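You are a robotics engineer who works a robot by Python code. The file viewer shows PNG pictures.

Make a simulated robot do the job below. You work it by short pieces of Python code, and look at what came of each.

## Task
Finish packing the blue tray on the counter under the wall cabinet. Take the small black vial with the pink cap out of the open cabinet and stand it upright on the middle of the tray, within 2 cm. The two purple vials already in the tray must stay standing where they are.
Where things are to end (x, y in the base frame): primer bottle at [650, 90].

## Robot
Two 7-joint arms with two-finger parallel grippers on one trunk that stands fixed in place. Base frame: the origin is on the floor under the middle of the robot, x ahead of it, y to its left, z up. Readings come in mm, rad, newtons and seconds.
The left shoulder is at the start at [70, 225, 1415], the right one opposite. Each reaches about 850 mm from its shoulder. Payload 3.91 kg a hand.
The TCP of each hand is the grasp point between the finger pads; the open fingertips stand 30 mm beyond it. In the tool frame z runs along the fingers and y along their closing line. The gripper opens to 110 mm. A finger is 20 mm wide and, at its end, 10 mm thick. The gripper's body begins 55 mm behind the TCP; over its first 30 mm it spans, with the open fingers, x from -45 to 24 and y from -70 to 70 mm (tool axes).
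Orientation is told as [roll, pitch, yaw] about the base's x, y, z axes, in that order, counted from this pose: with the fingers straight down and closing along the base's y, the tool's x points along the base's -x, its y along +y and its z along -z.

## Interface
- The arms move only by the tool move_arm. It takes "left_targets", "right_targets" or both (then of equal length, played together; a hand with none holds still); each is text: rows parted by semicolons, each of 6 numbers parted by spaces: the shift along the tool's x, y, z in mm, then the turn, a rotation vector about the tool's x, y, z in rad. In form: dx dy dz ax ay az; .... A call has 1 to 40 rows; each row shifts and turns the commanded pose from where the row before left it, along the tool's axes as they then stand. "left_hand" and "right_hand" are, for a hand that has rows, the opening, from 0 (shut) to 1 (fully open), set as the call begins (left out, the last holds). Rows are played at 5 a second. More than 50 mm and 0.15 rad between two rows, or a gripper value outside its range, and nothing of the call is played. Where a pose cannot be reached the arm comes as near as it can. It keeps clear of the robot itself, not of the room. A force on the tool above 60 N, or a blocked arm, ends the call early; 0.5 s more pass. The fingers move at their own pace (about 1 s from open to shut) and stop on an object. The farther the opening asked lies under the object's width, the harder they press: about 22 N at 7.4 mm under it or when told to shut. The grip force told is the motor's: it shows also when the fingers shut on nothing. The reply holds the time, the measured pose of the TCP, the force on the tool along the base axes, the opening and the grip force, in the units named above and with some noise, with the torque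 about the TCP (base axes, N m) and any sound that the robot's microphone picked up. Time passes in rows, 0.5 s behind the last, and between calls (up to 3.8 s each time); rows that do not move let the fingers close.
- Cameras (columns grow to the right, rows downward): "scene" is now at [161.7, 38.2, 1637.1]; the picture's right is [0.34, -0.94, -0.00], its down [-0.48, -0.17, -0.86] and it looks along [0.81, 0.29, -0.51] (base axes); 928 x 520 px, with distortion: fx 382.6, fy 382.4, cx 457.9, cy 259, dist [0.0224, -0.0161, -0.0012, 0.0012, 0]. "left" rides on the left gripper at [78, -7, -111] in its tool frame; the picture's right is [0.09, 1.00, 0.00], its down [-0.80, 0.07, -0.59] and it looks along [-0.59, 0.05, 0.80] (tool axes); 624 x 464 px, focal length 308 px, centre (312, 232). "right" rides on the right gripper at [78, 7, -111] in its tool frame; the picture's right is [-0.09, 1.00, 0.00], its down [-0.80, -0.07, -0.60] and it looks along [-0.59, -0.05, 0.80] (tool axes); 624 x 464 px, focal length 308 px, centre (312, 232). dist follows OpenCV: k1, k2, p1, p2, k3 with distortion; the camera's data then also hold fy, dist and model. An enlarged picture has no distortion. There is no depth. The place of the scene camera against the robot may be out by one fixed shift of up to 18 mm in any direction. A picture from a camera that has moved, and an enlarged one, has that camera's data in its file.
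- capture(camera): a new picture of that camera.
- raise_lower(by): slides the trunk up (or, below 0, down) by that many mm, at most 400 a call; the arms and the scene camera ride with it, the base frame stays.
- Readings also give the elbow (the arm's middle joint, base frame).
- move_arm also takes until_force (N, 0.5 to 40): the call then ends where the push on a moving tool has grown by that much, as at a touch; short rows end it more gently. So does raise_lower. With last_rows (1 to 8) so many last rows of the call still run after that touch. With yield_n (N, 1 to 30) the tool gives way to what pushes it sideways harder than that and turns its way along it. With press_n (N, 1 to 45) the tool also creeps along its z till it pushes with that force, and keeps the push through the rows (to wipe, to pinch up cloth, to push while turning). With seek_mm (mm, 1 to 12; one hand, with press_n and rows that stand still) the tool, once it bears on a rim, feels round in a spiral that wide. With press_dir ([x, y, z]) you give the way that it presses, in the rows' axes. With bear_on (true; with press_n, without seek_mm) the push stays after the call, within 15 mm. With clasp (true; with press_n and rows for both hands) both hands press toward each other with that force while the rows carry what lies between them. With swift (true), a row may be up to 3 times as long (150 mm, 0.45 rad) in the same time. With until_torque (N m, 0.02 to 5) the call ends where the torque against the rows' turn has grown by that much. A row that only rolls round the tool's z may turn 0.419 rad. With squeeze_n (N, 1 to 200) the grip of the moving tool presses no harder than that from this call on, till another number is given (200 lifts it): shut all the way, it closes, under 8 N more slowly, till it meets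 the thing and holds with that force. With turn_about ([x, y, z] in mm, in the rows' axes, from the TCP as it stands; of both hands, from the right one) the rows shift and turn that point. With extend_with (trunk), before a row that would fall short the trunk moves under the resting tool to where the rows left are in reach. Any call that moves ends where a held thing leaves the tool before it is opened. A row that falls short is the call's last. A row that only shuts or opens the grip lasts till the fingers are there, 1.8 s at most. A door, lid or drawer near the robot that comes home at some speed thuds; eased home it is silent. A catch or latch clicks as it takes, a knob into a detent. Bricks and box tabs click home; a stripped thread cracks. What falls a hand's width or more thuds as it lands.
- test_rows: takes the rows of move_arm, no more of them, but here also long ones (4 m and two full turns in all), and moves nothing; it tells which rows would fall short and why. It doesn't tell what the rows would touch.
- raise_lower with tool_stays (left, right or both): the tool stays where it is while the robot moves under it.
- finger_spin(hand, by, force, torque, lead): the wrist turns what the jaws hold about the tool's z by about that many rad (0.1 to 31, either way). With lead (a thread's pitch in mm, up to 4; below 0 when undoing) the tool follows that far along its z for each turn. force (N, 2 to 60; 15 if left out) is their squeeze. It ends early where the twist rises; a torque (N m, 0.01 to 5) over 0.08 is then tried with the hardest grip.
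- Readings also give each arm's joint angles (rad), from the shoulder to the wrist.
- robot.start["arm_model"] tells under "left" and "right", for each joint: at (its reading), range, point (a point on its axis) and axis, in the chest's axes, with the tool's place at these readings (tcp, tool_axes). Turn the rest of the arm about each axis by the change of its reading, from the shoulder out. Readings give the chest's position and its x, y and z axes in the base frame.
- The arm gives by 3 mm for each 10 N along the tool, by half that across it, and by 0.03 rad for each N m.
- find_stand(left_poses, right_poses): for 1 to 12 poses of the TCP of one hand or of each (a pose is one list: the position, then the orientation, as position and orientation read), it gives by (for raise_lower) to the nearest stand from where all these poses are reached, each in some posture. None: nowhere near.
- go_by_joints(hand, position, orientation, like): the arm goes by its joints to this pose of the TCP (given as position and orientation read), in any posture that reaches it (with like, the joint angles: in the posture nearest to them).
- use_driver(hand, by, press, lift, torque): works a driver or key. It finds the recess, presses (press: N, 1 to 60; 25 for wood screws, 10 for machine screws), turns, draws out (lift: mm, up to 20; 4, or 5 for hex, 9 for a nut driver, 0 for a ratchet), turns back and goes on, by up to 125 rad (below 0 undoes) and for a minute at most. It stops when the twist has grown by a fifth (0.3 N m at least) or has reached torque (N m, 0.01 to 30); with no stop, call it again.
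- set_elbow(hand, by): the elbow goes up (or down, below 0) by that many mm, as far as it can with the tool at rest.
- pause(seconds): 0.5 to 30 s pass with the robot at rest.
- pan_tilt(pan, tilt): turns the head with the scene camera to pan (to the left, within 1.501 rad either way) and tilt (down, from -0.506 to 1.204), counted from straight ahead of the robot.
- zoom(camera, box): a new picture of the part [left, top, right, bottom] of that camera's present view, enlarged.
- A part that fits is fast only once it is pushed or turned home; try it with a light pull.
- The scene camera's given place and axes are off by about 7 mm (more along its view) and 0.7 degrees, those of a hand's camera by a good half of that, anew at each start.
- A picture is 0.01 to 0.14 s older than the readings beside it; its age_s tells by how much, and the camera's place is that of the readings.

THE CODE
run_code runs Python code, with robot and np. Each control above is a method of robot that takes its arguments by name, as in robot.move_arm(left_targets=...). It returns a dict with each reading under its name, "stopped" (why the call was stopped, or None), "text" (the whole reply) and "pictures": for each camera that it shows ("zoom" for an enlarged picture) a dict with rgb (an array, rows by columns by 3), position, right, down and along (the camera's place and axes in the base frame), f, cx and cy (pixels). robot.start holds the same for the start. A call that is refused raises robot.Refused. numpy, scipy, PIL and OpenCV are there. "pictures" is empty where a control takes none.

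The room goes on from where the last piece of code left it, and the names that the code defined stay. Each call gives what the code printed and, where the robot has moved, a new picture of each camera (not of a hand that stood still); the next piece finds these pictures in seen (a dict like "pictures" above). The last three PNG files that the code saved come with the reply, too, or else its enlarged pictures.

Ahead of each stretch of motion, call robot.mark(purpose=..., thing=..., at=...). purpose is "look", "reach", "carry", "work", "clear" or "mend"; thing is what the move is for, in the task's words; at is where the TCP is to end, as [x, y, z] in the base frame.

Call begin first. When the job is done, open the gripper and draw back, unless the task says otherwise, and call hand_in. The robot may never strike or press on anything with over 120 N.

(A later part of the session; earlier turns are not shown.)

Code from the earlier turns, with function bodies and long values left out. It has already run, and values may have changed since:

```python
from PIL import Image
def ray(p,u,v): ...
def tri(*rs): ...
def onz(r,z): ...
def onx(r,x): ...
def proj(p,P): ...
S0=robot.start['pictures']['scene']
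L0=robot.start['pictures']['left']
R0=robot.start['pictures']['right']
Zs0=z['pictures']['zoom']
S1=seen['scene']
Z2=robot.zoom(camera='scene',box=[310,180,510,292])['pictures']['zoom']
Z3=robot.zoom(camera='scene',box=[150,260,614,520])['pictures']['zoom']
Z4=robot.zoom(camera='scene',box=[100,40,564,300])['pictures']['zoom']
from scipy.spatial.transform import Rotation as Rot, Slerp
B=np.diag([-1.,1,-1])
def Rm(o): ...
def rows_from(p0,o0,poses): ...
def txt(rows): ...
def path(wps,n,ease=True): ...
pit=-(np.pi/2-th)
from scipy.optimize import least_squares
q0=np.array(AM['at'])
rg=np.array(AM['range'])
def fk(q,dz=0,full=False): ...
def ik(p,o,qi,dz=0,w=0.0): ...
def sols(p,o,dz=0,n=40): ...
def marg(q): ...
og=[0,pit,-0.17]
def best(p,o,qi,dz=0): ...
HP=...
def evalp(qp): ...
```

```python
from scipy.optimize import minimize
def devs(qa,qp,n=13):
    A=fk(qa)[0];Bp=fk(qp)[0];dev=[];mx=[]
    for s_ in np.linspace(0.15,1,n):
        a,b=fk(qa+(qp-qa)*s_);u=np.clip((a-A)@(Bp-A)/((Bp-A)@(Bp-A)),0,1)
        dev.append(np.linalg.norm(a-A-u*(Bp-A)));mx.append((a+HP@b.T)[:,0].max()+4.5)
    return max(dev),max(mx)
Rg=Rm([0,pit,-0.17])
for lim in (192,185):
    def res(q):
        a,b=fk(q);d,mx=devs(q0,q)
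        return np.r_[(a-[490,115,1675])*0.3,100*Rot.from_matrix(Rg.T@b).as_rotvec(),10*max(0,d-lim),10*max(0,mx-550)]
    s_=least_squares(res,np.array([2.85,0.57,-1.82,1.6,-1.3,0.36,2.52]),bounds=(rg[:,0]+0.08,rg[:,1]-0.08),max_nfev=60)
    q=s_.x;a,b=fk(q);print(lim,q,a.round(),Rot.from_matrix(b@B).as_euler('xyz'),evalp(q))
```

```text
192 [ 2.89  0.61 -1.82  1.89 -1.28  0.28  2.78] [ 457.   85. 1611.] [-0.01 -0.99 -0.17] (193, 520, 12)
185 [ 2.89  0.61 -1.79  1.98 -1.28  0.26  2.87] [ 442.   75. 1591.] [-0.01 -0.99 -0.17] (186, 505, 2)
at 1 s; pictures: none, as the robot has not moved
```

```python
og=[0,float(pit),-0.17];pp=[458,85,1603]
q,e=ik(np.array(pp)-[4.5,0,-1.5],og,np.array([2.89,0.61,-1.81,1.93,-1.28,0.27,2.8]),w=0.5);print(q,e,marg(q),evalp(q))
robot.mark(purpose='reach',thing='primer bottle (black vial with pink cap)',at=[630,78,1679])
try:
    r=robot.go_by_joints(hand='left',position=pp,orientation=og,like=[float(x) for x in q]);print(r['text'])
except robot.Refused as ex: print('refused',ex)
```

```text
[ 2.89  0.6  -1.82  1.9  -1.29  0.29  2.79] 6.463161612713443e-05 0.07875868781686357 (191, 515, 12)
clock: 8.5
left_position: [457.0, 85.2, 1603.3]
left_orientation: [-0.008, -0.972, -0.167]
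left_ft_force: [1.1, 0.2, 0.3]
left_moment: [0.0, 0.02, 0.02]
left_gripper_width: 109.9
left_gripper_force: 0.0
left_joint angles: [2.878, 0.611, -1.803, 1.908, -1.302, 0.288, 2.794]
left_elbow: [140.6, 379.3, 1663.1]
right_position: [427.6, -224.8, 1412.2]
right_orientation: [0.001, 0.003, 0.001]
right_ft_force: [0.0, -0.1, 0.6]
right_moment: [-0.04, 0.02, 0.0]
right_gripper_width: 110.0
right_gripper_force: 0.0
right_joint angles: [-0.332, 2.555, 0.771, 1.827, -1.45, 0.92, 2.449]
right_elbow: [168.2, -377.0, 1653.9]
trunk travel left (down, up): [-910.0, 30.0]
chest position: [4.4, -1.0, 1414.5]
chest axes: [[1.0, 0.0, -0.0029], [0.0, 1.0, 0.0003], [0.0029, -0.0003, 1.0]]
head pan, tilt: [-0.002, 0.168]
at 9 s; pictures: scene, left
```

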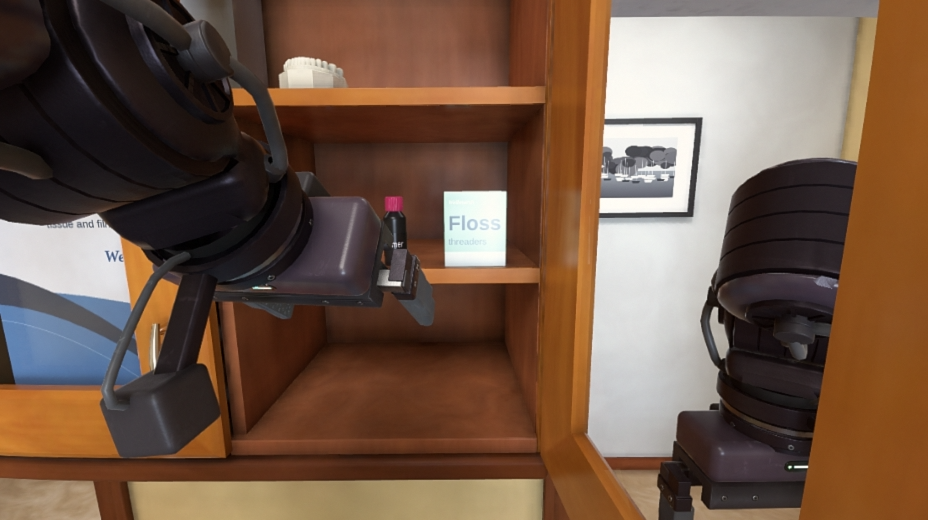

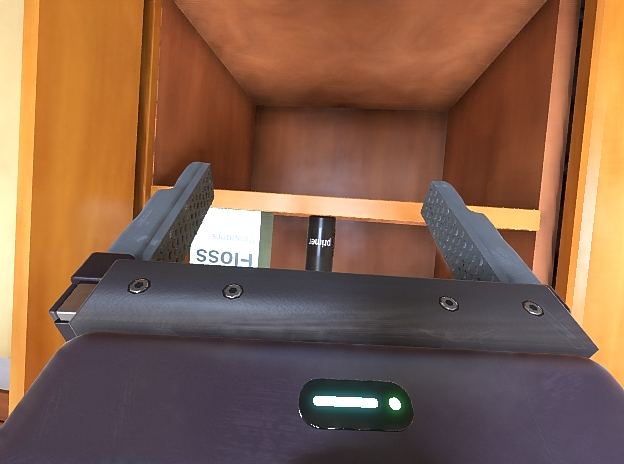

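```python
L1=seen['left'];print({k:v for k,v in L1.items() if k!='rgb'})
Zl1=robot.zoom(camera='left',box=[240,180,380,284])['pictures']['zoom']
print('shelf left top',tri(ray(L1,539,231),ray(Z4,258,459),ray(S0,405,77)))
print('bottom back right',tri(ray(L1,257,105),ray(S0,667,193),ray(Z3,710,164)))
print('bottom back left',tri(ray(L1,447,112),ray(S0,476,173),ray(Z3,356,165)))
Zs2=robot.zoom(camera='scene',box=[200,150,520,330])['pictures']['zoom']
```

```text
{'position': array([ 322.4,  101.9, 1601. ]), 'right': array([ 0.12,  0.99, -0.08]), 'down': array([-0.03,  0.08,  1.  ]), 'along': array([ 0.99, -0.12,  0.04]), 'f': 308.5, 'cx': 312.0, 'cy': 232.0, 'age_s': 0.047}
shelf left top (array([ 590. ,  253.5, 1594.4]), [1.7, 0.6, 2.1])
bottom back right (array([ 903.1,  -93.9, 1386.4]), [2.2, 1.7, 3.6])
bottom back left (array([ 847.5,  243.7, 1406.8]), [3.8, 4.4, 3.1])
at 9 s; pictures: 057_zoom.png, 058_zoom.png
```

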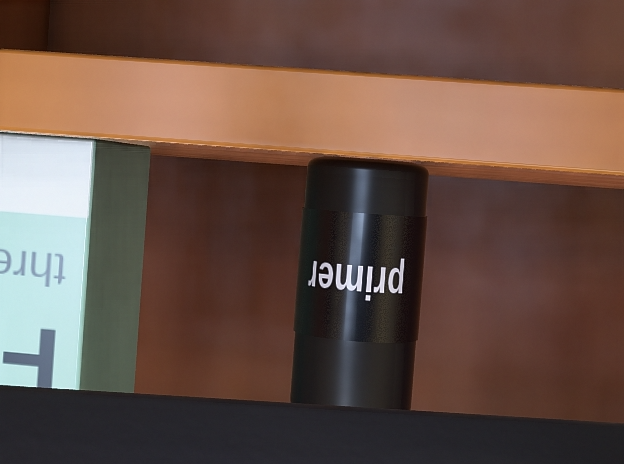

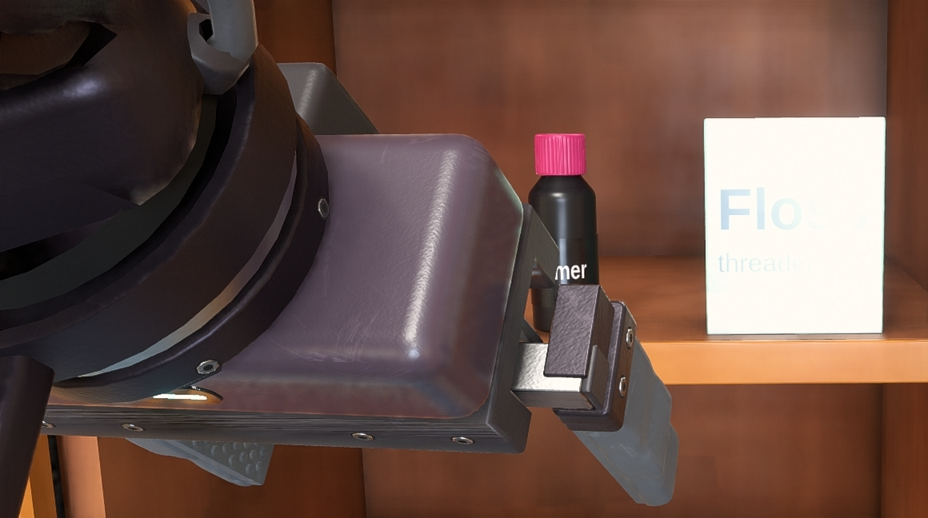

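```python
print('label top',tri(ray(Zl1,354,340),ray(Z2,396,245),ray(Zs0,281,122)))
print('label bottom',tri(ray(Zl1,365,212),ray(Z2,399,356),ray(Zs0,269,235)))
print('floss BL',tri(ray(Zl1,94,139),ray(Zs0,478,286),ray(Z2,628,400)))
for x in (620,630,640,650):
    a=onx(ray(Zl1,299,275),x);b=onx(ray(Zl1,421,283),x);c=onx(ray(Z2,342,298),x);d=onx(ray(Z2,453,298),x)
    print(x,'hand',(a+b)/2,np.linalg.norm(a-b).round(1),'scene',(c+d)/2,np.linalg.norm(c-d).round(1),'foot',onx(ray(Zl1,368,158),x-12))
p=np.array(r['left_position']);Rt=Rm(r['left_orientation'])
for (u,v) in ((322,63),(380,133),(280,63),(470,135),(528,205)):
    o,d=ray(Zs2,u,v);o=Rt.T@(o-p);d=Rt.T@d
    print((u,v),[(o+d*(yy-o[1])/d[1]).round() for yy in (0,-20,-55)])
```

```text
label top (array([ 619.8,   74.4, 1634. ]), [1.2, 2.3, 1.6])
label bottom (array([ 621. ,   74.3, 1605.7]), [1.7, 2.0, 1.0])
floss BL (array([ 614.1,   15.1, 1594.9]), [1.0, 1.2, 1.3])
620 hand [ 620.     75.05 1621.85] 26.7 scene [ 620.    72.4 1619.6] 28.2 foot [ 608.    75.9 1595.7]
630 hand [ 630.     74.1  1622.55] 27.6 scene [ 630.     74.05 1618.2 ] 28.7 foot [ 618.    75.  1595.5]
640 hand [ 640.     73.25 1623.2 ] 28.5 scene [ 640.    75.7 1616.9] 29.4 foot [ 628.    74.1 1595.3]
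650 hand [ 650.    72.3 1623.9] 29.4 scene [ 650.    77.3 1615.5] 30.0 foot [ 638.    73.2 1595.1]
(322, 63) [array([-53.,   0., -80.]), array([ -32.,  -20., -107.]), array([   4.,  -55., -154.])]
(380, 133) [array([-54.,   0., -52.]), array([-33., -20., -83.]), array([   4.,  -55., -138.])]
(280, 63) [array([-43.,   0., -93.]), array([ -24.,  -20., -118.]), array([  10.,  -55., -162.])]
(470, 135) [array([-83.,   0.,  -7.]), array([-57., -20., -45.]), array([ -13.,  -55., -112.])]
(528, 205) [array([-88.,   0.,  42.]), array([-62., -20.,  -3.]), array([-16., -55., -83.])]
at 9 s; pictures: none, as the robot has not moved
```

```python
def go(seq,hand=None,test=True,**kw):
    global r,cmd
    rw=rows_from(cmd[0],cmd[1],seq)
    assert np.linalg.norm(rw[:,:3],axis=1).max()<50 and np.linalg.norm(rw[:,3:],axis=1).max()<0.15
    if test:
        t=robot.test_rows(left_targets=txt(rw))['text'];print(t)
        if 'fall short' in t and 'no row' not in t.lower(): return None
    a=dict(left_targets=txt(rw),**kw)
    if hand is not None:a['left_hand']=hand
    r=robot.move_arm(**a);cmd=(np.array(seq[-1][0],float),np.array(seq[-1][1],float))
    print({k:r[k] for k in r if k.startswith('left') or k in('stopped','clock','chest position','right_ft_force')})
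    if 'sound' in r['text'] or r['stopped']: print(r['text'])
    return r
cmd=(np.array(pp,float),np.array(og))
full=path([(pp,og),([550,86,1680],og)],6)+path([([550,86,1680],og),([622,76,1680],og)],4)
t=robot.test_rows(left_targets=txt(rows_from(*cmd,full)));print(t['text'])
if 'would fall short' not in t['text']:
    go(path([(pp,og),([505,86,1655],og),([550,86,1680],og)],6),hand=0.5,test=False)
```

```text
every row is in reach
{'stopped': None, 'clock': 10.3, 'left_position': [549.6, 86.9, 1677.8], 'left_orientation': [-0.002, -0.975, -0.172], 'left_ft_force': [0.9, 0.3, -0.2], 'left_moment': [0.0, -0.03, 0.0], 'left_gripper_width': 55.2, 'left_gripper_force': 0.1, 'left_joint angles': [2.798, 0.389, -1.916, 1.37, -1.25, 0.36, 2.482], 'left_elbow': [169.4, 322.7, 1681.6], 'right_ft_force': [0.2, -0.2, -0.8], "left joints allow a turn about the tool's z of": [5.585, -0.524], 'chest position': [4.9, -0.6, 1414.9]}
at 10 s; pictures: scene, left
```

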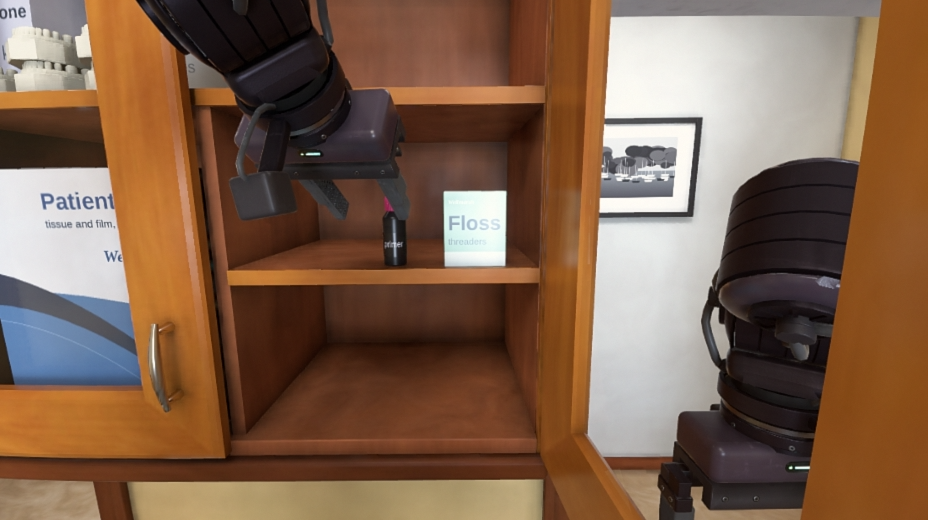

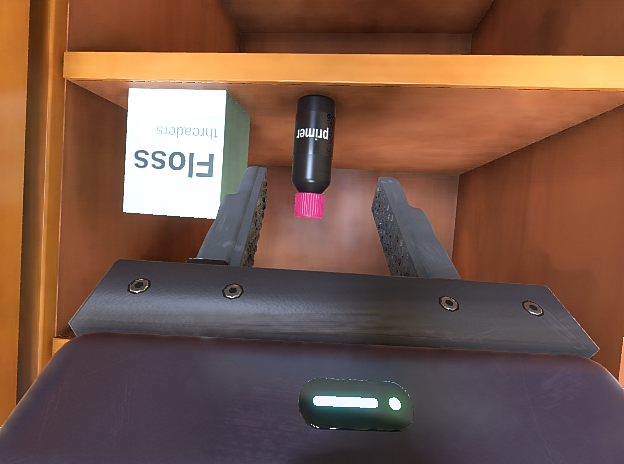

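```python
L2=seen['left'];r2=dict(r)
Zl2=robot.zoom(camera='left',box=[215,80,425,236])['pictures']['zoom']
print({k:v for k,v in Zl2.items() if k!='rgb'})
Image.fromarray(Zl2['rgb']).resize((1248,928),Image.LANCZOS).save('a.png')
```

```text
{'position': array([ 414.9,  103.2, 1675.1]), 'right': array([ 0.12,  0.99, -0.07]), 'down': array([-0.03,  0.08,  1.  ]), 'along': array([ 0.99, -0.12,  0.04]), 'f': 916.8, 'cx': 288.2, 'cy': 451.9, 'age_s': 0.033}
at 10 s; pictures: a.png
```

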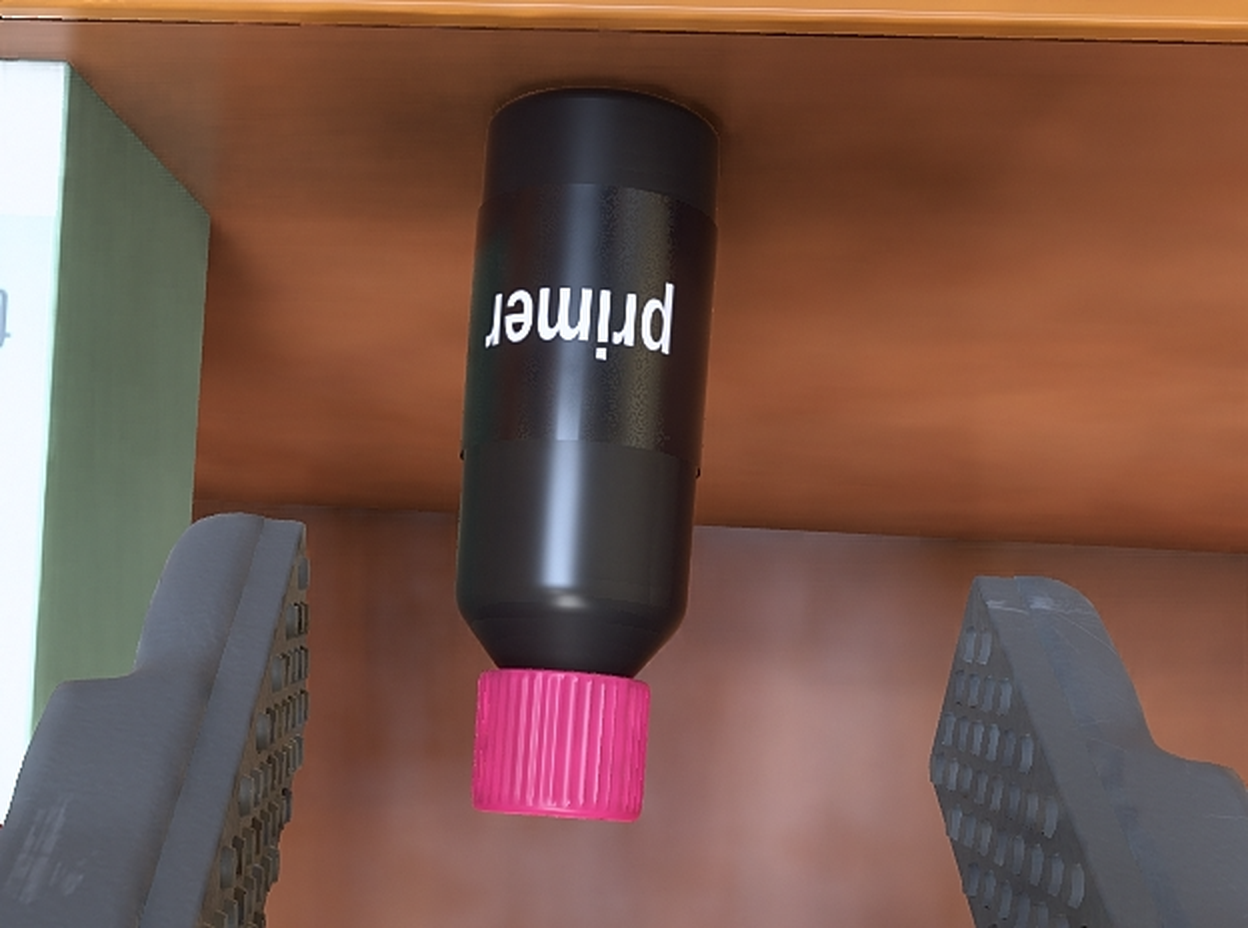

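```python
R2=lambda u,v: ray(Zl2,u/2,v/2)
print('label top',tri(ray(Zl1,354,340),R2(581,441)))
print('label bottom',tri(ray(Zl1,365,212),R2(597,184)))
print('foot',tri(ray(Zl1,368,157),R2(603,89)))
print('floss BL',tri(ray(Zl1,94,139),R2(68,62)))
print('i dot',tri(ray(Zl1,363,299),R2(601,353)))
p=np.array(r['left_position']);Rt=Rm(r['left_orientation'])
for t_ in ([10,-27.6,30],[10,27.6,30],[-10,27.6,30],[-10,-27.6,30]):
    print(t_,proj(Zl2,p+Rt@np.array(t_))*2)
for x in (630,635,640):
    print(x,'cap',(onx(R2(476,740),x)+onx(R2(646,753),x))/2,np.linalg.norm(onx(R2(476,740),x)-onx(R2(646,753),x)),'top',onx(R2(557,817),x-10),'capbot',onx(R2(565,671),x-10),'shoulder',onx(R2(457,600),x),onx(R2(686,615),x),'foot',onx(R2(603,89),x-13))
print('shelf edge',onz(R2(603,32),1595))
```

```text
label top (array([ 609.1,   76.1, 1633.9]), [0.2, 0.2])
label bottom (array([ 609.1,   76. , 1607. ]), [0.0, 0.0])
foot (array([ 613.4,   75.3, 1595.4]), [0.1, 0.1])
floss BL (array([ 608.3,   17.1, 1595.9]), [0.1, 0.1])
i dot (array([ 607.6,   77.5, 1625. ]), [0.4, 0.4])
[10, -27.6, 30] [260.8 537.8]
[10, 27.6, 30] [916.  590.2]
[-10, 27.6, 30] [872.8 788. ]
[-10, -27.6, 30] [264.2 742.8]
630 cap [ 630.    73.6 1665.3] 20.400980368599935 top [ 620.    75.2 1673.7] capbot [ 620.    74.9 1657.3] shoulder [ 630.    60.  1648.8] [ 630.    87.2 1649. ] foot [ 617.    74.8 1594. ]
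635 cap [ 635.    72.9 1665.1] 20.800961516237653 top [ 625.    74.5 1673.7] capbot [ 625.    74.2 1656.8] shoulder [ 635.    58.9 1648.2] [ 635.    86.9 1648.4] foot [ 622.    74.1 1591.9]
640 cap [ 640.    72.2 1664.8] 21.200943375236864 top [ 630.    73.8 1673.6] capbot [ 630.    73.5 1656.4] shoulder [ 640.    57.9 1647.6] [ 640.    86.5 1647.8] foot [ 627.    73.4 1589.9]
shelf edge [ 600.4   76.7 1595. ]
at 10 s; pictures: none, as the robot has not moved
```

```python
Za=robot.zoom(camera='left',box=[55,215,265,371])['pictures']['zoom']
Zb=robot.zoom(camera='left',box=[410,235,620,391])['pictures']['zoom']
Zc=robot.zoom(camera='scene',box=[280,150,440,240])['pictures']['zoom']
```

```text
at 10 s; pictures: 063_zoom.png, 064_zoom.png, 065_zoom.png
```

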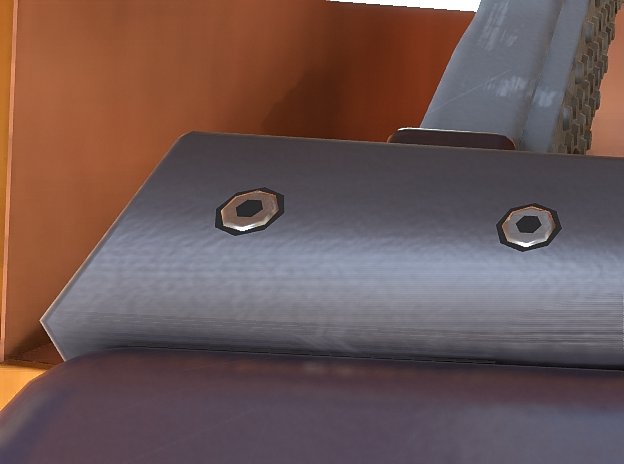

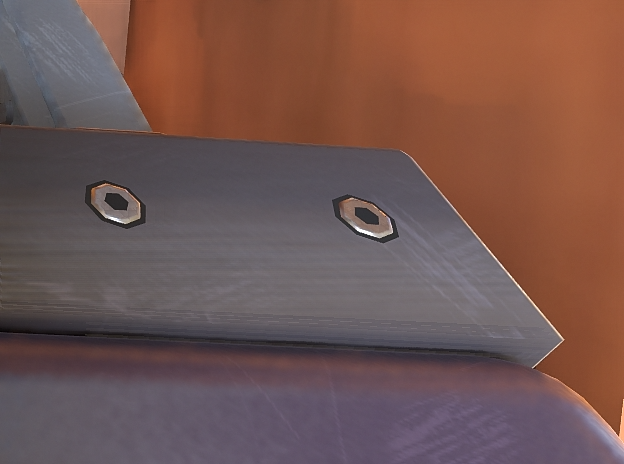

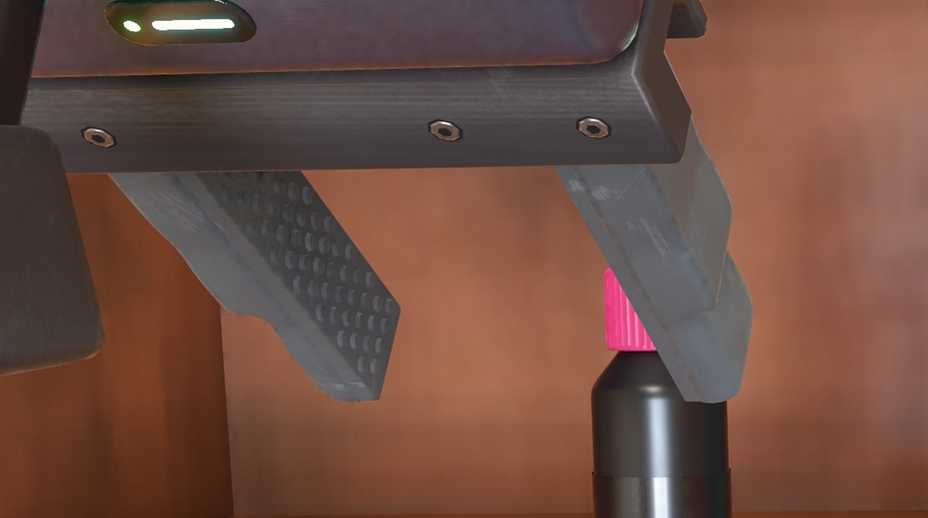

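```python
p=np.array(r2['left_position']);Rt=Rm(r2['left_orientation'])
def tray_(P,u,v):
    o,d=ray(P,u,v);return Rt.T@(o-p),Rt.T@d
pairs=[((249,208),(367,216)),((528,225),(116,202)),((186,132),(405,151)),((40,321),(564,340))]
PR=[(tray_(Za,*a),tray_(Zb,*b)) for a,b in pairs]
FT=[(tray_(Zl2,304/2,521/2),-27.6),(tray_(Zl2,975/2,577/2),27.6),(tray_(L2,210.5,163),-55),(tray_(L2,430,181.5),55)]
for a,b in PR:
    print([(o+d*(24-o[0])/d[0]).round(1) for o,d in (a,b)])
def resid(x):
    dt=x[:3];dR=Rot.from_rotvec(x[3:6]).as_matrix();out=list(dt/2.5)+list(x[3:6]/0.005)
    for a,b in PR:
        P=[]
        for o,d in (a,b):
            o=o+dt;d=dR@d;P.append(o+d*(24+x[9]-o[0])/d[0])
        out+=[(P[0][1]+P[1][1])/0.5,(P[0][2]-P[1][2])/0.4]
    for (o,d),y in FT:
        T=np.array([10+x[6],y+np.sign(y)*x[8],30+x[7]]);out+=list(np.cross(T-o-dt,dR@d)/0.4)
    out+=[x[6]/1.5,x[7]/1.5,x[8]/0.7,x[9]/2]
    return np.array(out)
s_=least_squares(resid,np.zeros(10));X=s_.x;print(X[:3],np.degrees(X[3:6]),X[6:],np.abs(s_.fun).max())
dT=X[:3];dRc=Rot.from_rotvec(X[3:6]).as_matrix()
def fix(P,o):
    R_=Rm(o);W=R_@dRc@R_.T;Q=dict(P);Q['position']=P['position']+R_@dT
    for k in('right','down','along'):Q[k]=W@P[k]
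    return Q
F1=fix(Zl1,[-0.008,-0.972,-0.167]);F2=fix(Zl2,r2['left_orientation'])
R2=lambda u,v: ray(F2,u/2,v/2)
print('label top',tri(ray(F1,354,340),R2(581,441)))
print('label bottom',tri(ray(F1,365,212),R2(597,184)))
print('foot',tri(ray(F1,368,157),R2(603,89)))
print('floss BL',tri(ray(F1,94,139),R2(68,62)))
for x in (622,626,630):
    print(x,'cap',(onx(R2(476,740),x)+onx(R2(646,753),x))/2,np.linalg.norm(onx(R2(476,740),x)-onx(R2(646,753),x)).round(1),'top',onx(R2(557,817),x-10),'capbot',onx(R2(565,671),x-10),'shoulder',onx(R2(457,600),x),onx(R2(686,615),x),'foot',onx(R2(603,89),x-12))
print('shelf edge',onz(R2(603,32),1596))
```

```text
[array([ 24. , -41.7, -61.8]), array([ 24. ,  51.4, -61.5])]
[array([ 24. , -20.7, -61.8]), array([ 24. ,  30.3, -61.6])]
[array([ 24. , -50.3, -53.9]), array([ 24. ,  59.6, -53.6])]
[array([ 24. , -50.4, -72.6]), array([ 24. ,  59.8, -72.2])]
[-0.97 -4.49 -1.1 ] [-0.16 -0.02 -0.01] [-0.09  0.4   0.59  0.77] 1.7970176701300158
label top (array([ 607.8,   72.3, 1635.5]), [0.2, 0.2])
label bottom (array([ 607.9,   72.3, 1608.6]), [0.1, 0.1])
foot (array([ 612.2,   71.6, 1597. ]), [0.1, 0.1])
floss BL (array([ 607.2,   13.5, 1597.5]), [0.1, 0.1])
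622 cap [ 622.    70.7 1667.1] 19.6 top [ 612.    72.2 1675.3] capbot [ 612.    71.9 1659.4] shoulder [ 622.    57.5 1651.2] [ 622.    83.9 1651.4] foot [ 610.    71.8 1597.9]
626 cap [ 626.     70.15 1667.  ] 20.1 top [ 616.    71.7 1675.2] capbot [ 616.    71.4 1659. ] shoulder [ 626.    56.7 1650.7] [ 626.    83.6 1650.9] foot [ 614.    71.3 1596.3]
630 cap [ 630.    69.6 1666.8] 20.4 top [ 620.    71.1 1675.2] capbot [ 620.    70.9 1658.7] shoulder [ 630.    55.9 1650.2] [ 630.    83.3 1650.4] foot [ 618.    70.7 1594.7]
shelf edge [ 600.5   72.7 1596. ]
at 10 s; pictures: none, as the robot has not moved
```

```python
zt=Rm(og)[:,2];G=np.array([625,70.3,1672.5]);Tg=G-14*zt;print(Tg)
cmd=(np.array(r['left_position']),np.array(r['left_orientation']))
robot.mark(purpose='reach',thing='primer bottle (black vial with pink cap)',at=[float(v) for v in Tg])
go(path([cmd,(Tg,og)],5),test=False)
Zl3=robot.zoom(camera='left',box=[165,10,485,248])['pictures']['zoom']
Image.fromarray(Zl3['rgb']).resize((1248,928),Image.LANCZOS).save('a.png')
Zc=robot.zoom(camera='scene',box=[280,130,550,281])['pictures']['zoom'];Image.fromarray(Zc['rgb']).save('b.png')
```

```text
[ 613.56   72.26 1680.33]
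{'stopped': None, 'clock': 12.3, 'left_position': [614.3, 72.8, 1684.1], 'left_orientation': [0.0, -0.981, -0.163], 'left_ft_force': [-0.4, 0.8, -0.7], 'left_moment': [0.03, 0.03, 0.01], 'left_gripper_width': 55.2, 'left_gripper_force': 0.0, 'left_joint angles': [2.698, 0.225, -2.004, 1.093, -1.164, 0.394, 2.402], 'left_elbow': [201.8, 273.5, 1678.8], 'right_ft_force': [-0.2, 0.2, 0.3], "left joints allow a turn about the tool's z of": [5.76, -0.698], 'chest position': [5.1, -0.4, 1416.0]}
at 12 s; pictures: scene, left, a.png, b.png
```

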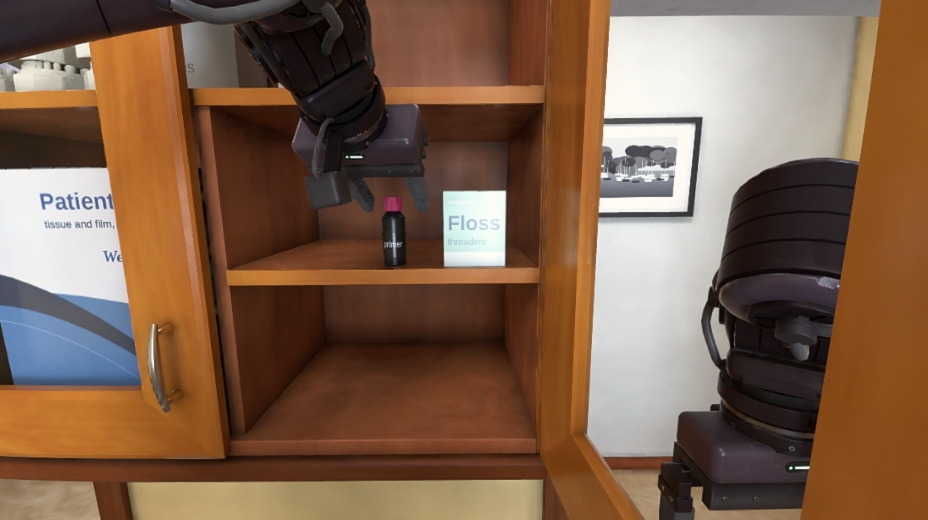

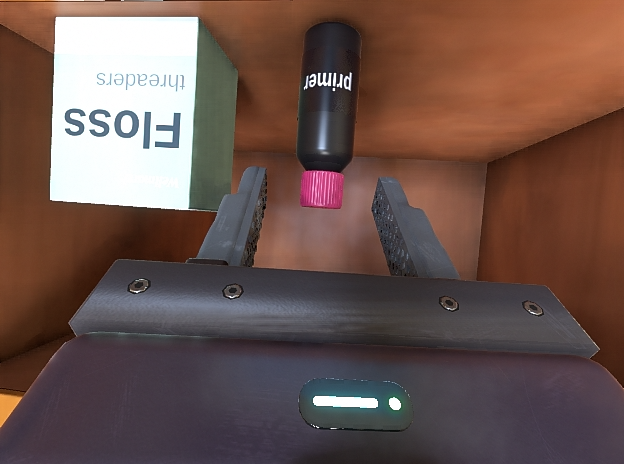

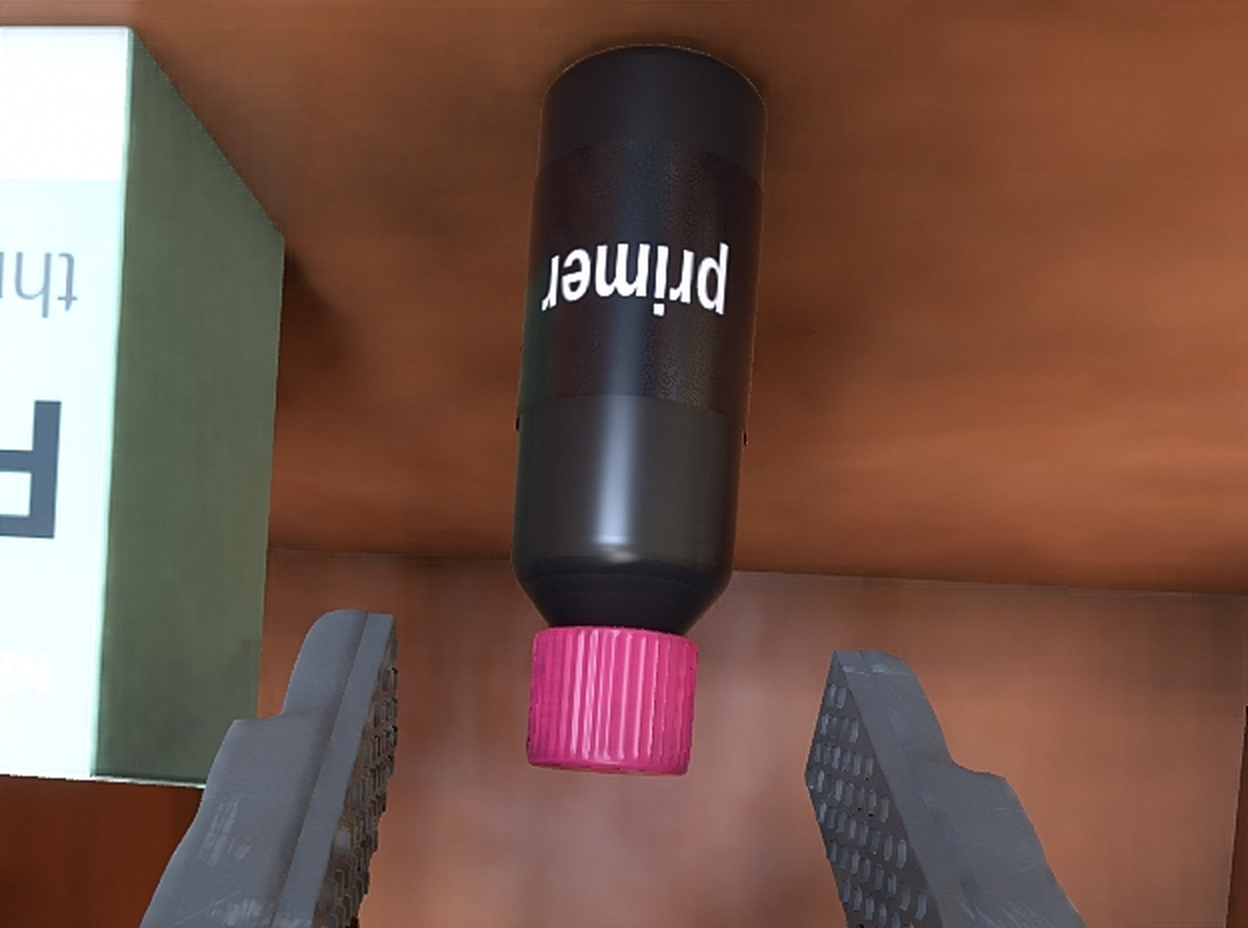

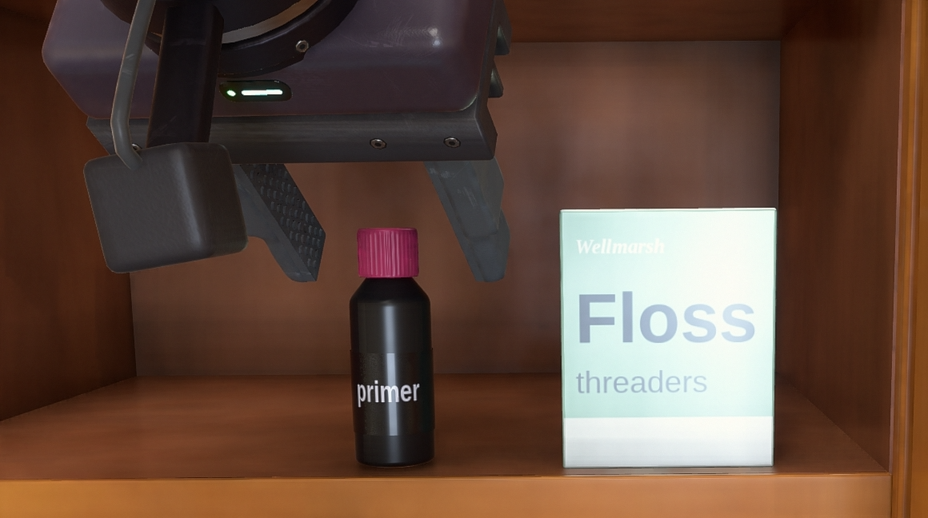

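```python
r3=dict(r);F3=fix(Zl3,r3['left_orientation']);R3=lambda u,v: ray(F3,u/2,v/2)
print('i dot',tri(ray(F1,363,299),R2(601,353),R3(659,310)),tri(R2(601,353),R3(659,310)))
print('label bottom',tri(ray(F1,365,212),R2(597,184),R3(650,141)),tri(R2(597,184),R3(650,141)))
print('foot',tri(ray(F1,368,157),R2(603,89),R3(655,44)),tri(R2(603,89),R3(655,44)))
print('floss',tri(ray(F1,94,139),R2(68,62),R3(131,27)),tri(R2(68,62),R3(131,27)))
p=np.array(r['left_position']);Rt=Rm(r['left_orientation'])
for x in (622,626,630):
    c=(onx(R3(529,700),x)+onx(R3(695,711),x))/2
    print(x,'cap',c,np.linalg.norm(onx(R3(529,700),x)-onx(R3(695,711),x)).round(1),'tool',Rt.T@(c-p),'top',onx(R3(608,768),x-10),'capbot',onx(R3(615,628),x-10))
```

```text
i dot (array([ 610.1,   73.9, 1626.7]), [0.8, 1.1, 1.4]) (array([ 618.1,   73.5, 1623.9]), [1.0, 1.0])
label bottom (array([ 611.5,   72.1, 1608.4]), [0.3, 1.0, 0.8]) (array([ 619. ,   71.3, 1604.9]), [0.6, 0.6])
foot (array([ 614.3,   71.6, 1596.8]), [0.2, 0.7, 0.6]) (array([ 617.9,   71.3, 1594.9]), [0.5, 0.5])
floss (array([ 610.9,   12.5, 1597. ]), [0.5, 1.0, 0.9]) (array([ 619.6,    8.4, 1592.3]), [0.3, 0.3])
622 cap [ 622.   72. 1669.] 19.8 tool [ 8.25  0.46 14.82] top [ 612.    73.  1676.8] capbot [ 612.    72.6 1661.4]
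626 cap [ 626.     71.7  1668.65] 20.4 tool [ 6.32  0.81 18.34] top [ 616.    72.7 1676.6] capbot [ 616.    72.3 1660.8]
630 cap [ 630.    71.3 1668.3] 21.0 tool [ 4.38  1.07 21.86] top [ 620.    72.3 1676.5] capbot [ 620.    71.9 1660.2]
at 12 s; pictures: none, as the robot has not moved
```

```python
cmd=(np.array(r['left_position']),np.array(r['left_orientation']))
T2=cmd[0]+[2.5,0.2,-3.3]
go([(T2,cmd[1])]*5,hand=0.0,test=False,squeeze_n=16)
Zl4=robot.zoom(camera='left',box=[165,10,485,248])['pictures']['zoom']
Image.fromarray(Zl4['rgb']).resize((1248,928),Image.LANCZOS).save('a.png')
Zc=robot.zoom(camera='scene',box=[280,130,550,281])['pictures']['zoom'];Image.fromarray(Zc['rgb']).save('b.png')
```

```text
{'stopped': None, 'clock': 13.8, 'left_position': [616.6, 71.2, 1681.2], 'left_orientation': [0.004, -0.976, -0.167], 'left_ft_force': [-0.9, 0.4, -0.4], 'left_mean force': [-0.13, 0.15, 0.07], 'left_moment': [0.01, -0.04, -0.02], 'left_gripper_width': 19.5, 'left_gripper_force': 12.8, 'left_joint angles': [2.691, 0.222, -2.004, 1.089, -1.166, 0.394, 2.398], 'left_elbow': [203.7, 274.7, 1678.0], 'right_ft_force': [-1.2, 0.0, 0.0], "left joints allow a turn about the tool's z of": [5.76, -0.698], 'chest position': [5.1, -0.2, 1416.0]}
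at 14 s; pictures: scene, left, a.png, b.png
```

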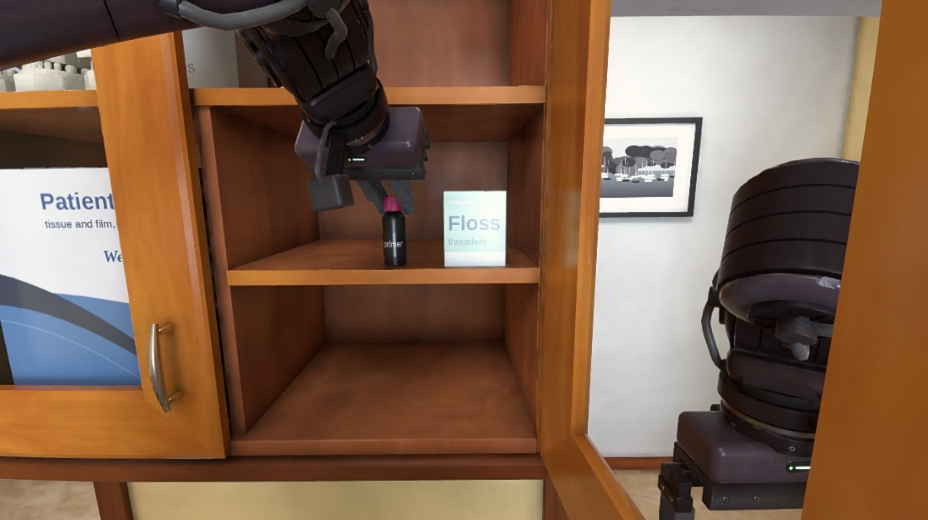

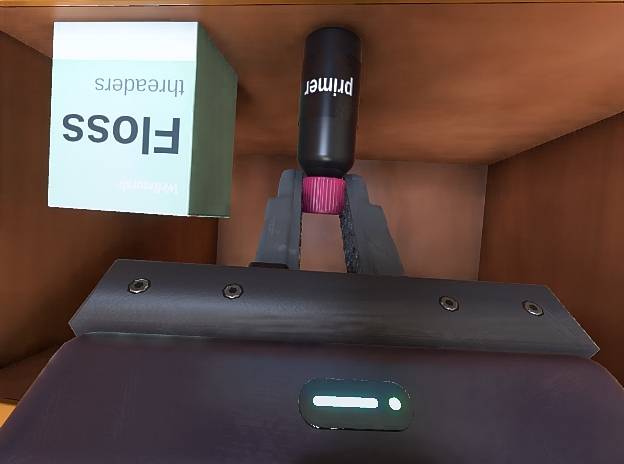

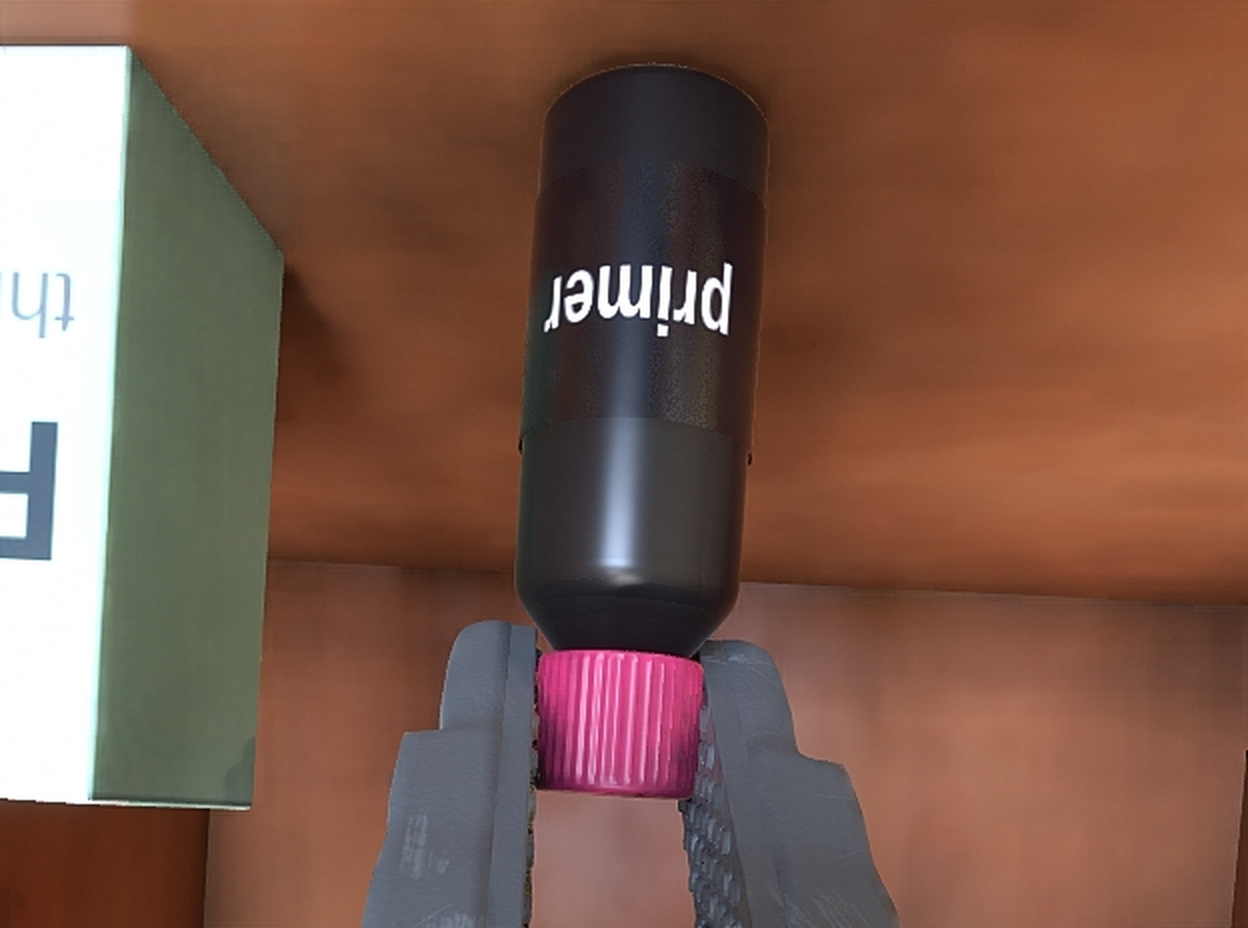

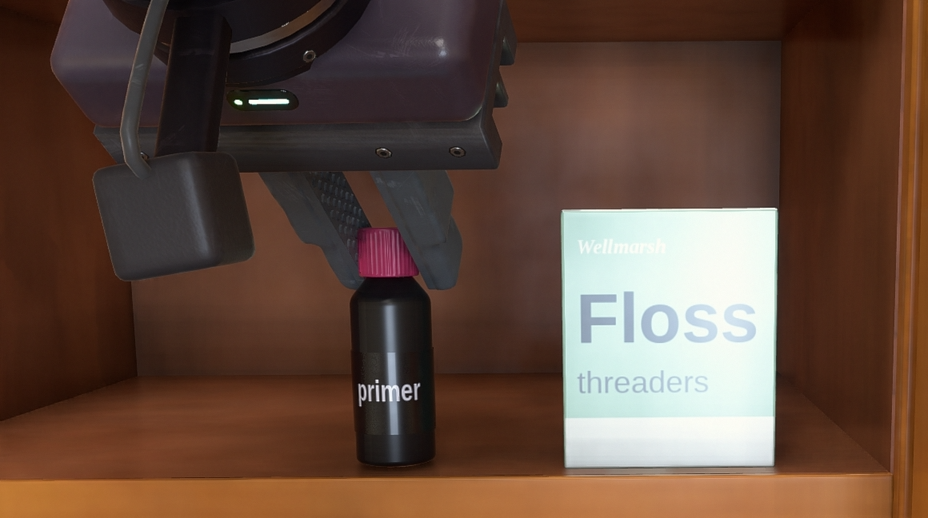

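```python
r4=dict(r)
cmd=(np.array(r['left_position']),np.array(r['left_orientation']))
oc=[0.0,-0.978,-0.17]
out=[(cmd[0]+[-1,0,4],oc),(cmd[0]+[-6,1,9],oc),(cmd[0]+[-22,4,12],oc),(cmd[0]+[-48,8,13],oc),(cmd[0]+[-76,13,9],oc),(cmd[0]+[-93,18,-14],oc)]
dn=path([out[-1],([518,95,1560],oc),([518,100,1300],oc),([545,98,1200],oc),([610,94,1120],oc)],15,ease=False)
fin=[([632,92.5,1102],oc),([639.5,91.8,1090],oc)]
low=[([639.5,91.8,zz],oc) for zz in (1050,1010,975)]
rw=rows_from(*cmd,out+dn+fin+low);print(len(rw),np.linalg.norm(rw[:,:3],axis=1).round())
print(robot.test_rows(left_targets=txt(rw))['text'])
q=np.array(r['left_joint angles'])
for P,o in (out+dn+fin+low):
    q,e=ik(np.array(P)-[4.5,0,-1.5],o,q,0,w=1.0);print(np.round(P),q,round(e,1),round(marg(q),2),fk(q,0,True)[2][3].round())
a=np.hstack([S1['rgb'][:,520:],seen['scene']['rgb'][:,520:]]);Image.fromarray(a).save('a.png')
```

```text
26 [ 4.  7. 17. 26. 29. 29. 38. 38. 38. 38. 39. 39. 38. 38. 38. 38. 39. 39. 37. 38. 40. 28. 14. 40. 40. 35.]
every row is in reach
[ 616.   71. 1685.] [ 2.69  0.21 -2.01  1.06 -1.17  0.41  2.38] 0.0 0.28 [ 207.  269. 1679.]
[ 611.   72. 1690.] [ 2.7   0.21 -2.01  1.06 -1.18  0.42  2.38] 0.0 0.26 [ 204.  269. 1680.]
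[ 595.   75. 1693.] [ 2.73  0.24 -1.99  1.11 -1.2   0.42  2.4 ] 0.0 0.23 [ 194.  278. 1683.]
[ 569.   79. 1694.] [ 2.78  0.3  -1.96  1.22 -1.23  0.41  2.43] 0.0 0.19 [ 180.  295. 1685.]
[ 541.   84. 1690.] [ 2.83  0.36 -1.93  1.34 -1.26  0.39  2.47] 0.0 0.14 [ 166.  314. 1685.]
[ 524.   89. 1667.] [ 2.84  0.45 -1.9   1.5  -1.27  0.35  2.55] 0.0 0.13 [ 159.  337. 1678.]
[ 521.   92. 1629.] [ 2.81  0.52 -1.89  1.66 -1.24  0.28  2.63] 0.0 0.15 [ 163.  358. 1668.]
[ 519.   94. 1591.] [ 2.78  0.58 -1.9   1.8  -1.21  0.2   2.7 ] 0.0 0.18 [ 167.  374. 1657.]
[ 518.   95. 1553.] [ 2.75  0.63 -1.91  1.91 -1.18  0.13  2.76] 0.0 0.22 [ 173.  385. 1647.]
[ 518.   96. 1514.] [ 2.71  0.66 -1.93  2.01 -1.14  0.04  2.81] 0.0 0.19 [ 180.  393. 1637.]
[ 518.   97. 1476.] [ 2.66  0.68 -1.96  2.1  -1.11 -0.05  2.86] 0.0 0.15 [ 189.  399. 1628.]
[ 518.   98. 1437.] [ 2.61  0.69 -2.    2.17 -1.08 -0.15  2.89] 0.0 0.11 [ 199.  402. 1620.]
[ 518.   99. 1399.] [ 2.55  0.69 -2.05  2.23 -1.04 -0.25  2.92] 0.0 0.08 [ 212.  402. 1611.]
[ 518.  100. 1361.] [ 2.49  0.68 -2.1   2.26 -1.   -0.37  2.93] 0.0 0.07 [ 226.  400. 1602.]
[ 518.  100. 1323.] [ 2.41  0.66 -2.15  2.28 -0.95 -0.48  2.93] 0.0 0.07 [ 242.  396. 1591.]
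[ 519.  100. 1285.] [ 2.33  0.64 -2.2   2.28 -0.89 -0.6   2.91] 0.0 0.09 [ 259.  391. 1578.]
[ 527.   99. 1247.] [ 2.24  0.61 -2.27  2.24 -0.78 -0.7   2.85] 0.0 0.15 [ 278.  384. 1561.]
[ 541.   98. 1210.] [ 2.15  0.57 -2.33  2.17 -0.65 -0.76  2.76] 0.0 0.23 [ 295.  375. 1544.]
[ 557.   97. 1178.] [ 2.07  0.53 -2.39  2.09 -0.51 -0.79  2.68] 0.0 0.17 [ 310.  364. 1529.]
[ 581.   96. 1148.] [ 1.99  0.47 -2.44  1.97 -0.39 -0.78  2.61] 0.0 0.12 [ 325.  349. 1513.]
[ 610.   94. 1120.] [ 1.91  0.41 -2.47  1.82 -0.3  -0.74  2.57] 0.0 0.09 [ 339.  332. 1494.]
[ 632.   92. 1102.] [ 1.86  0.36 -2.49  1.71 -0.25 -0.7   2.55] 0.0 0.08 [ 347.  320. 1480.]
[ 640.   92. 1090.] [ 1.82  0.34 -2.5   1.66 -0.22 -0.69  2.54] 0.0 0.07 [ 351.  314. 1470.]
[ 640.   92. 1050.] [ 1.73  0.29 -2.54  1.58 -0.14 -0.71  2.52] 0.0 0.03 [ 359.  301. 1444.]
[ 640.   92. 1010.] [ 1.62  0.25 -2.57  1.47 -0.07 -0.72  2.49] 0.0 0.0 [ 364.  289. 1413.]
[640.  92. 975.] [ 1.52  0.23 -2.57  1.37 -0.01 -0.71  2.45] 0.0 0.0 [ 363.  282. 1382.]
at 14 s; pictures: scene, a.png
```

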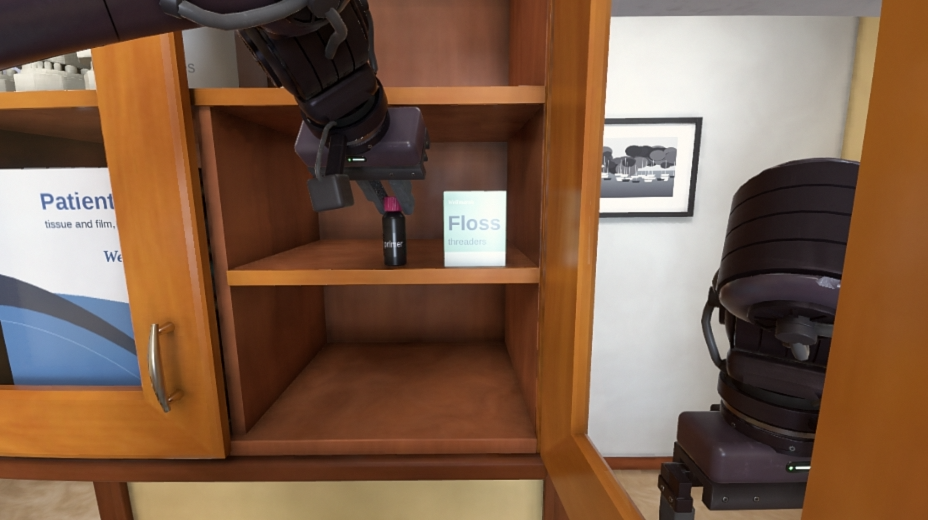

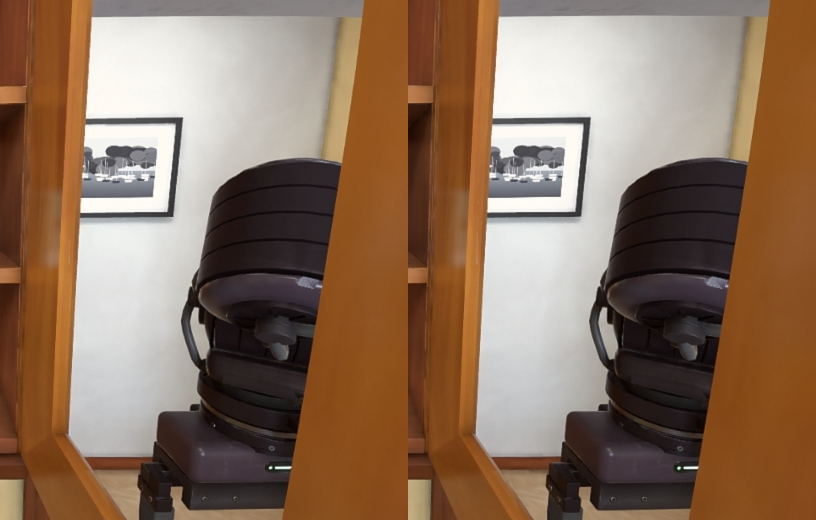

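```python
robot.mark(purpose='carry',thing='primer bottle to the middle of the blue tray',at=[639.5,91.8,982])
go(out+dn+fin,test=False)
if not r['stopped']:
    rr=robot.pan_tilt(pan=0.15,tilt=0.85)
```

```text
{'stopped': None, 'clock': 19.4, 'left_position': [639.9, 93.5, 1089.3], 'left_orientation': [-0.003, -0.982, -0.173], 'left_ft_force': [-0.2, 0.3, 0.3], 'left_moment': [0.02, -0.01, -0.02], 'left_gripper_width': 18.8, 'left_gripper_force': 13.1, 'left_joint angles': [1.595, 0.557, -2.18, 1.66, -0.213, -0.738, 2.166], 'left_elbow': [335.0, 369.6, 1410.5], 'right_ft_force': [-0.3, -0.1, 1.0], "left joints allow a turn about the tool's z of": [5.585, -3.142], 'chest position': [5.9, -1.0, 1416.4]}
at 21 s; pictures: scene, left
```

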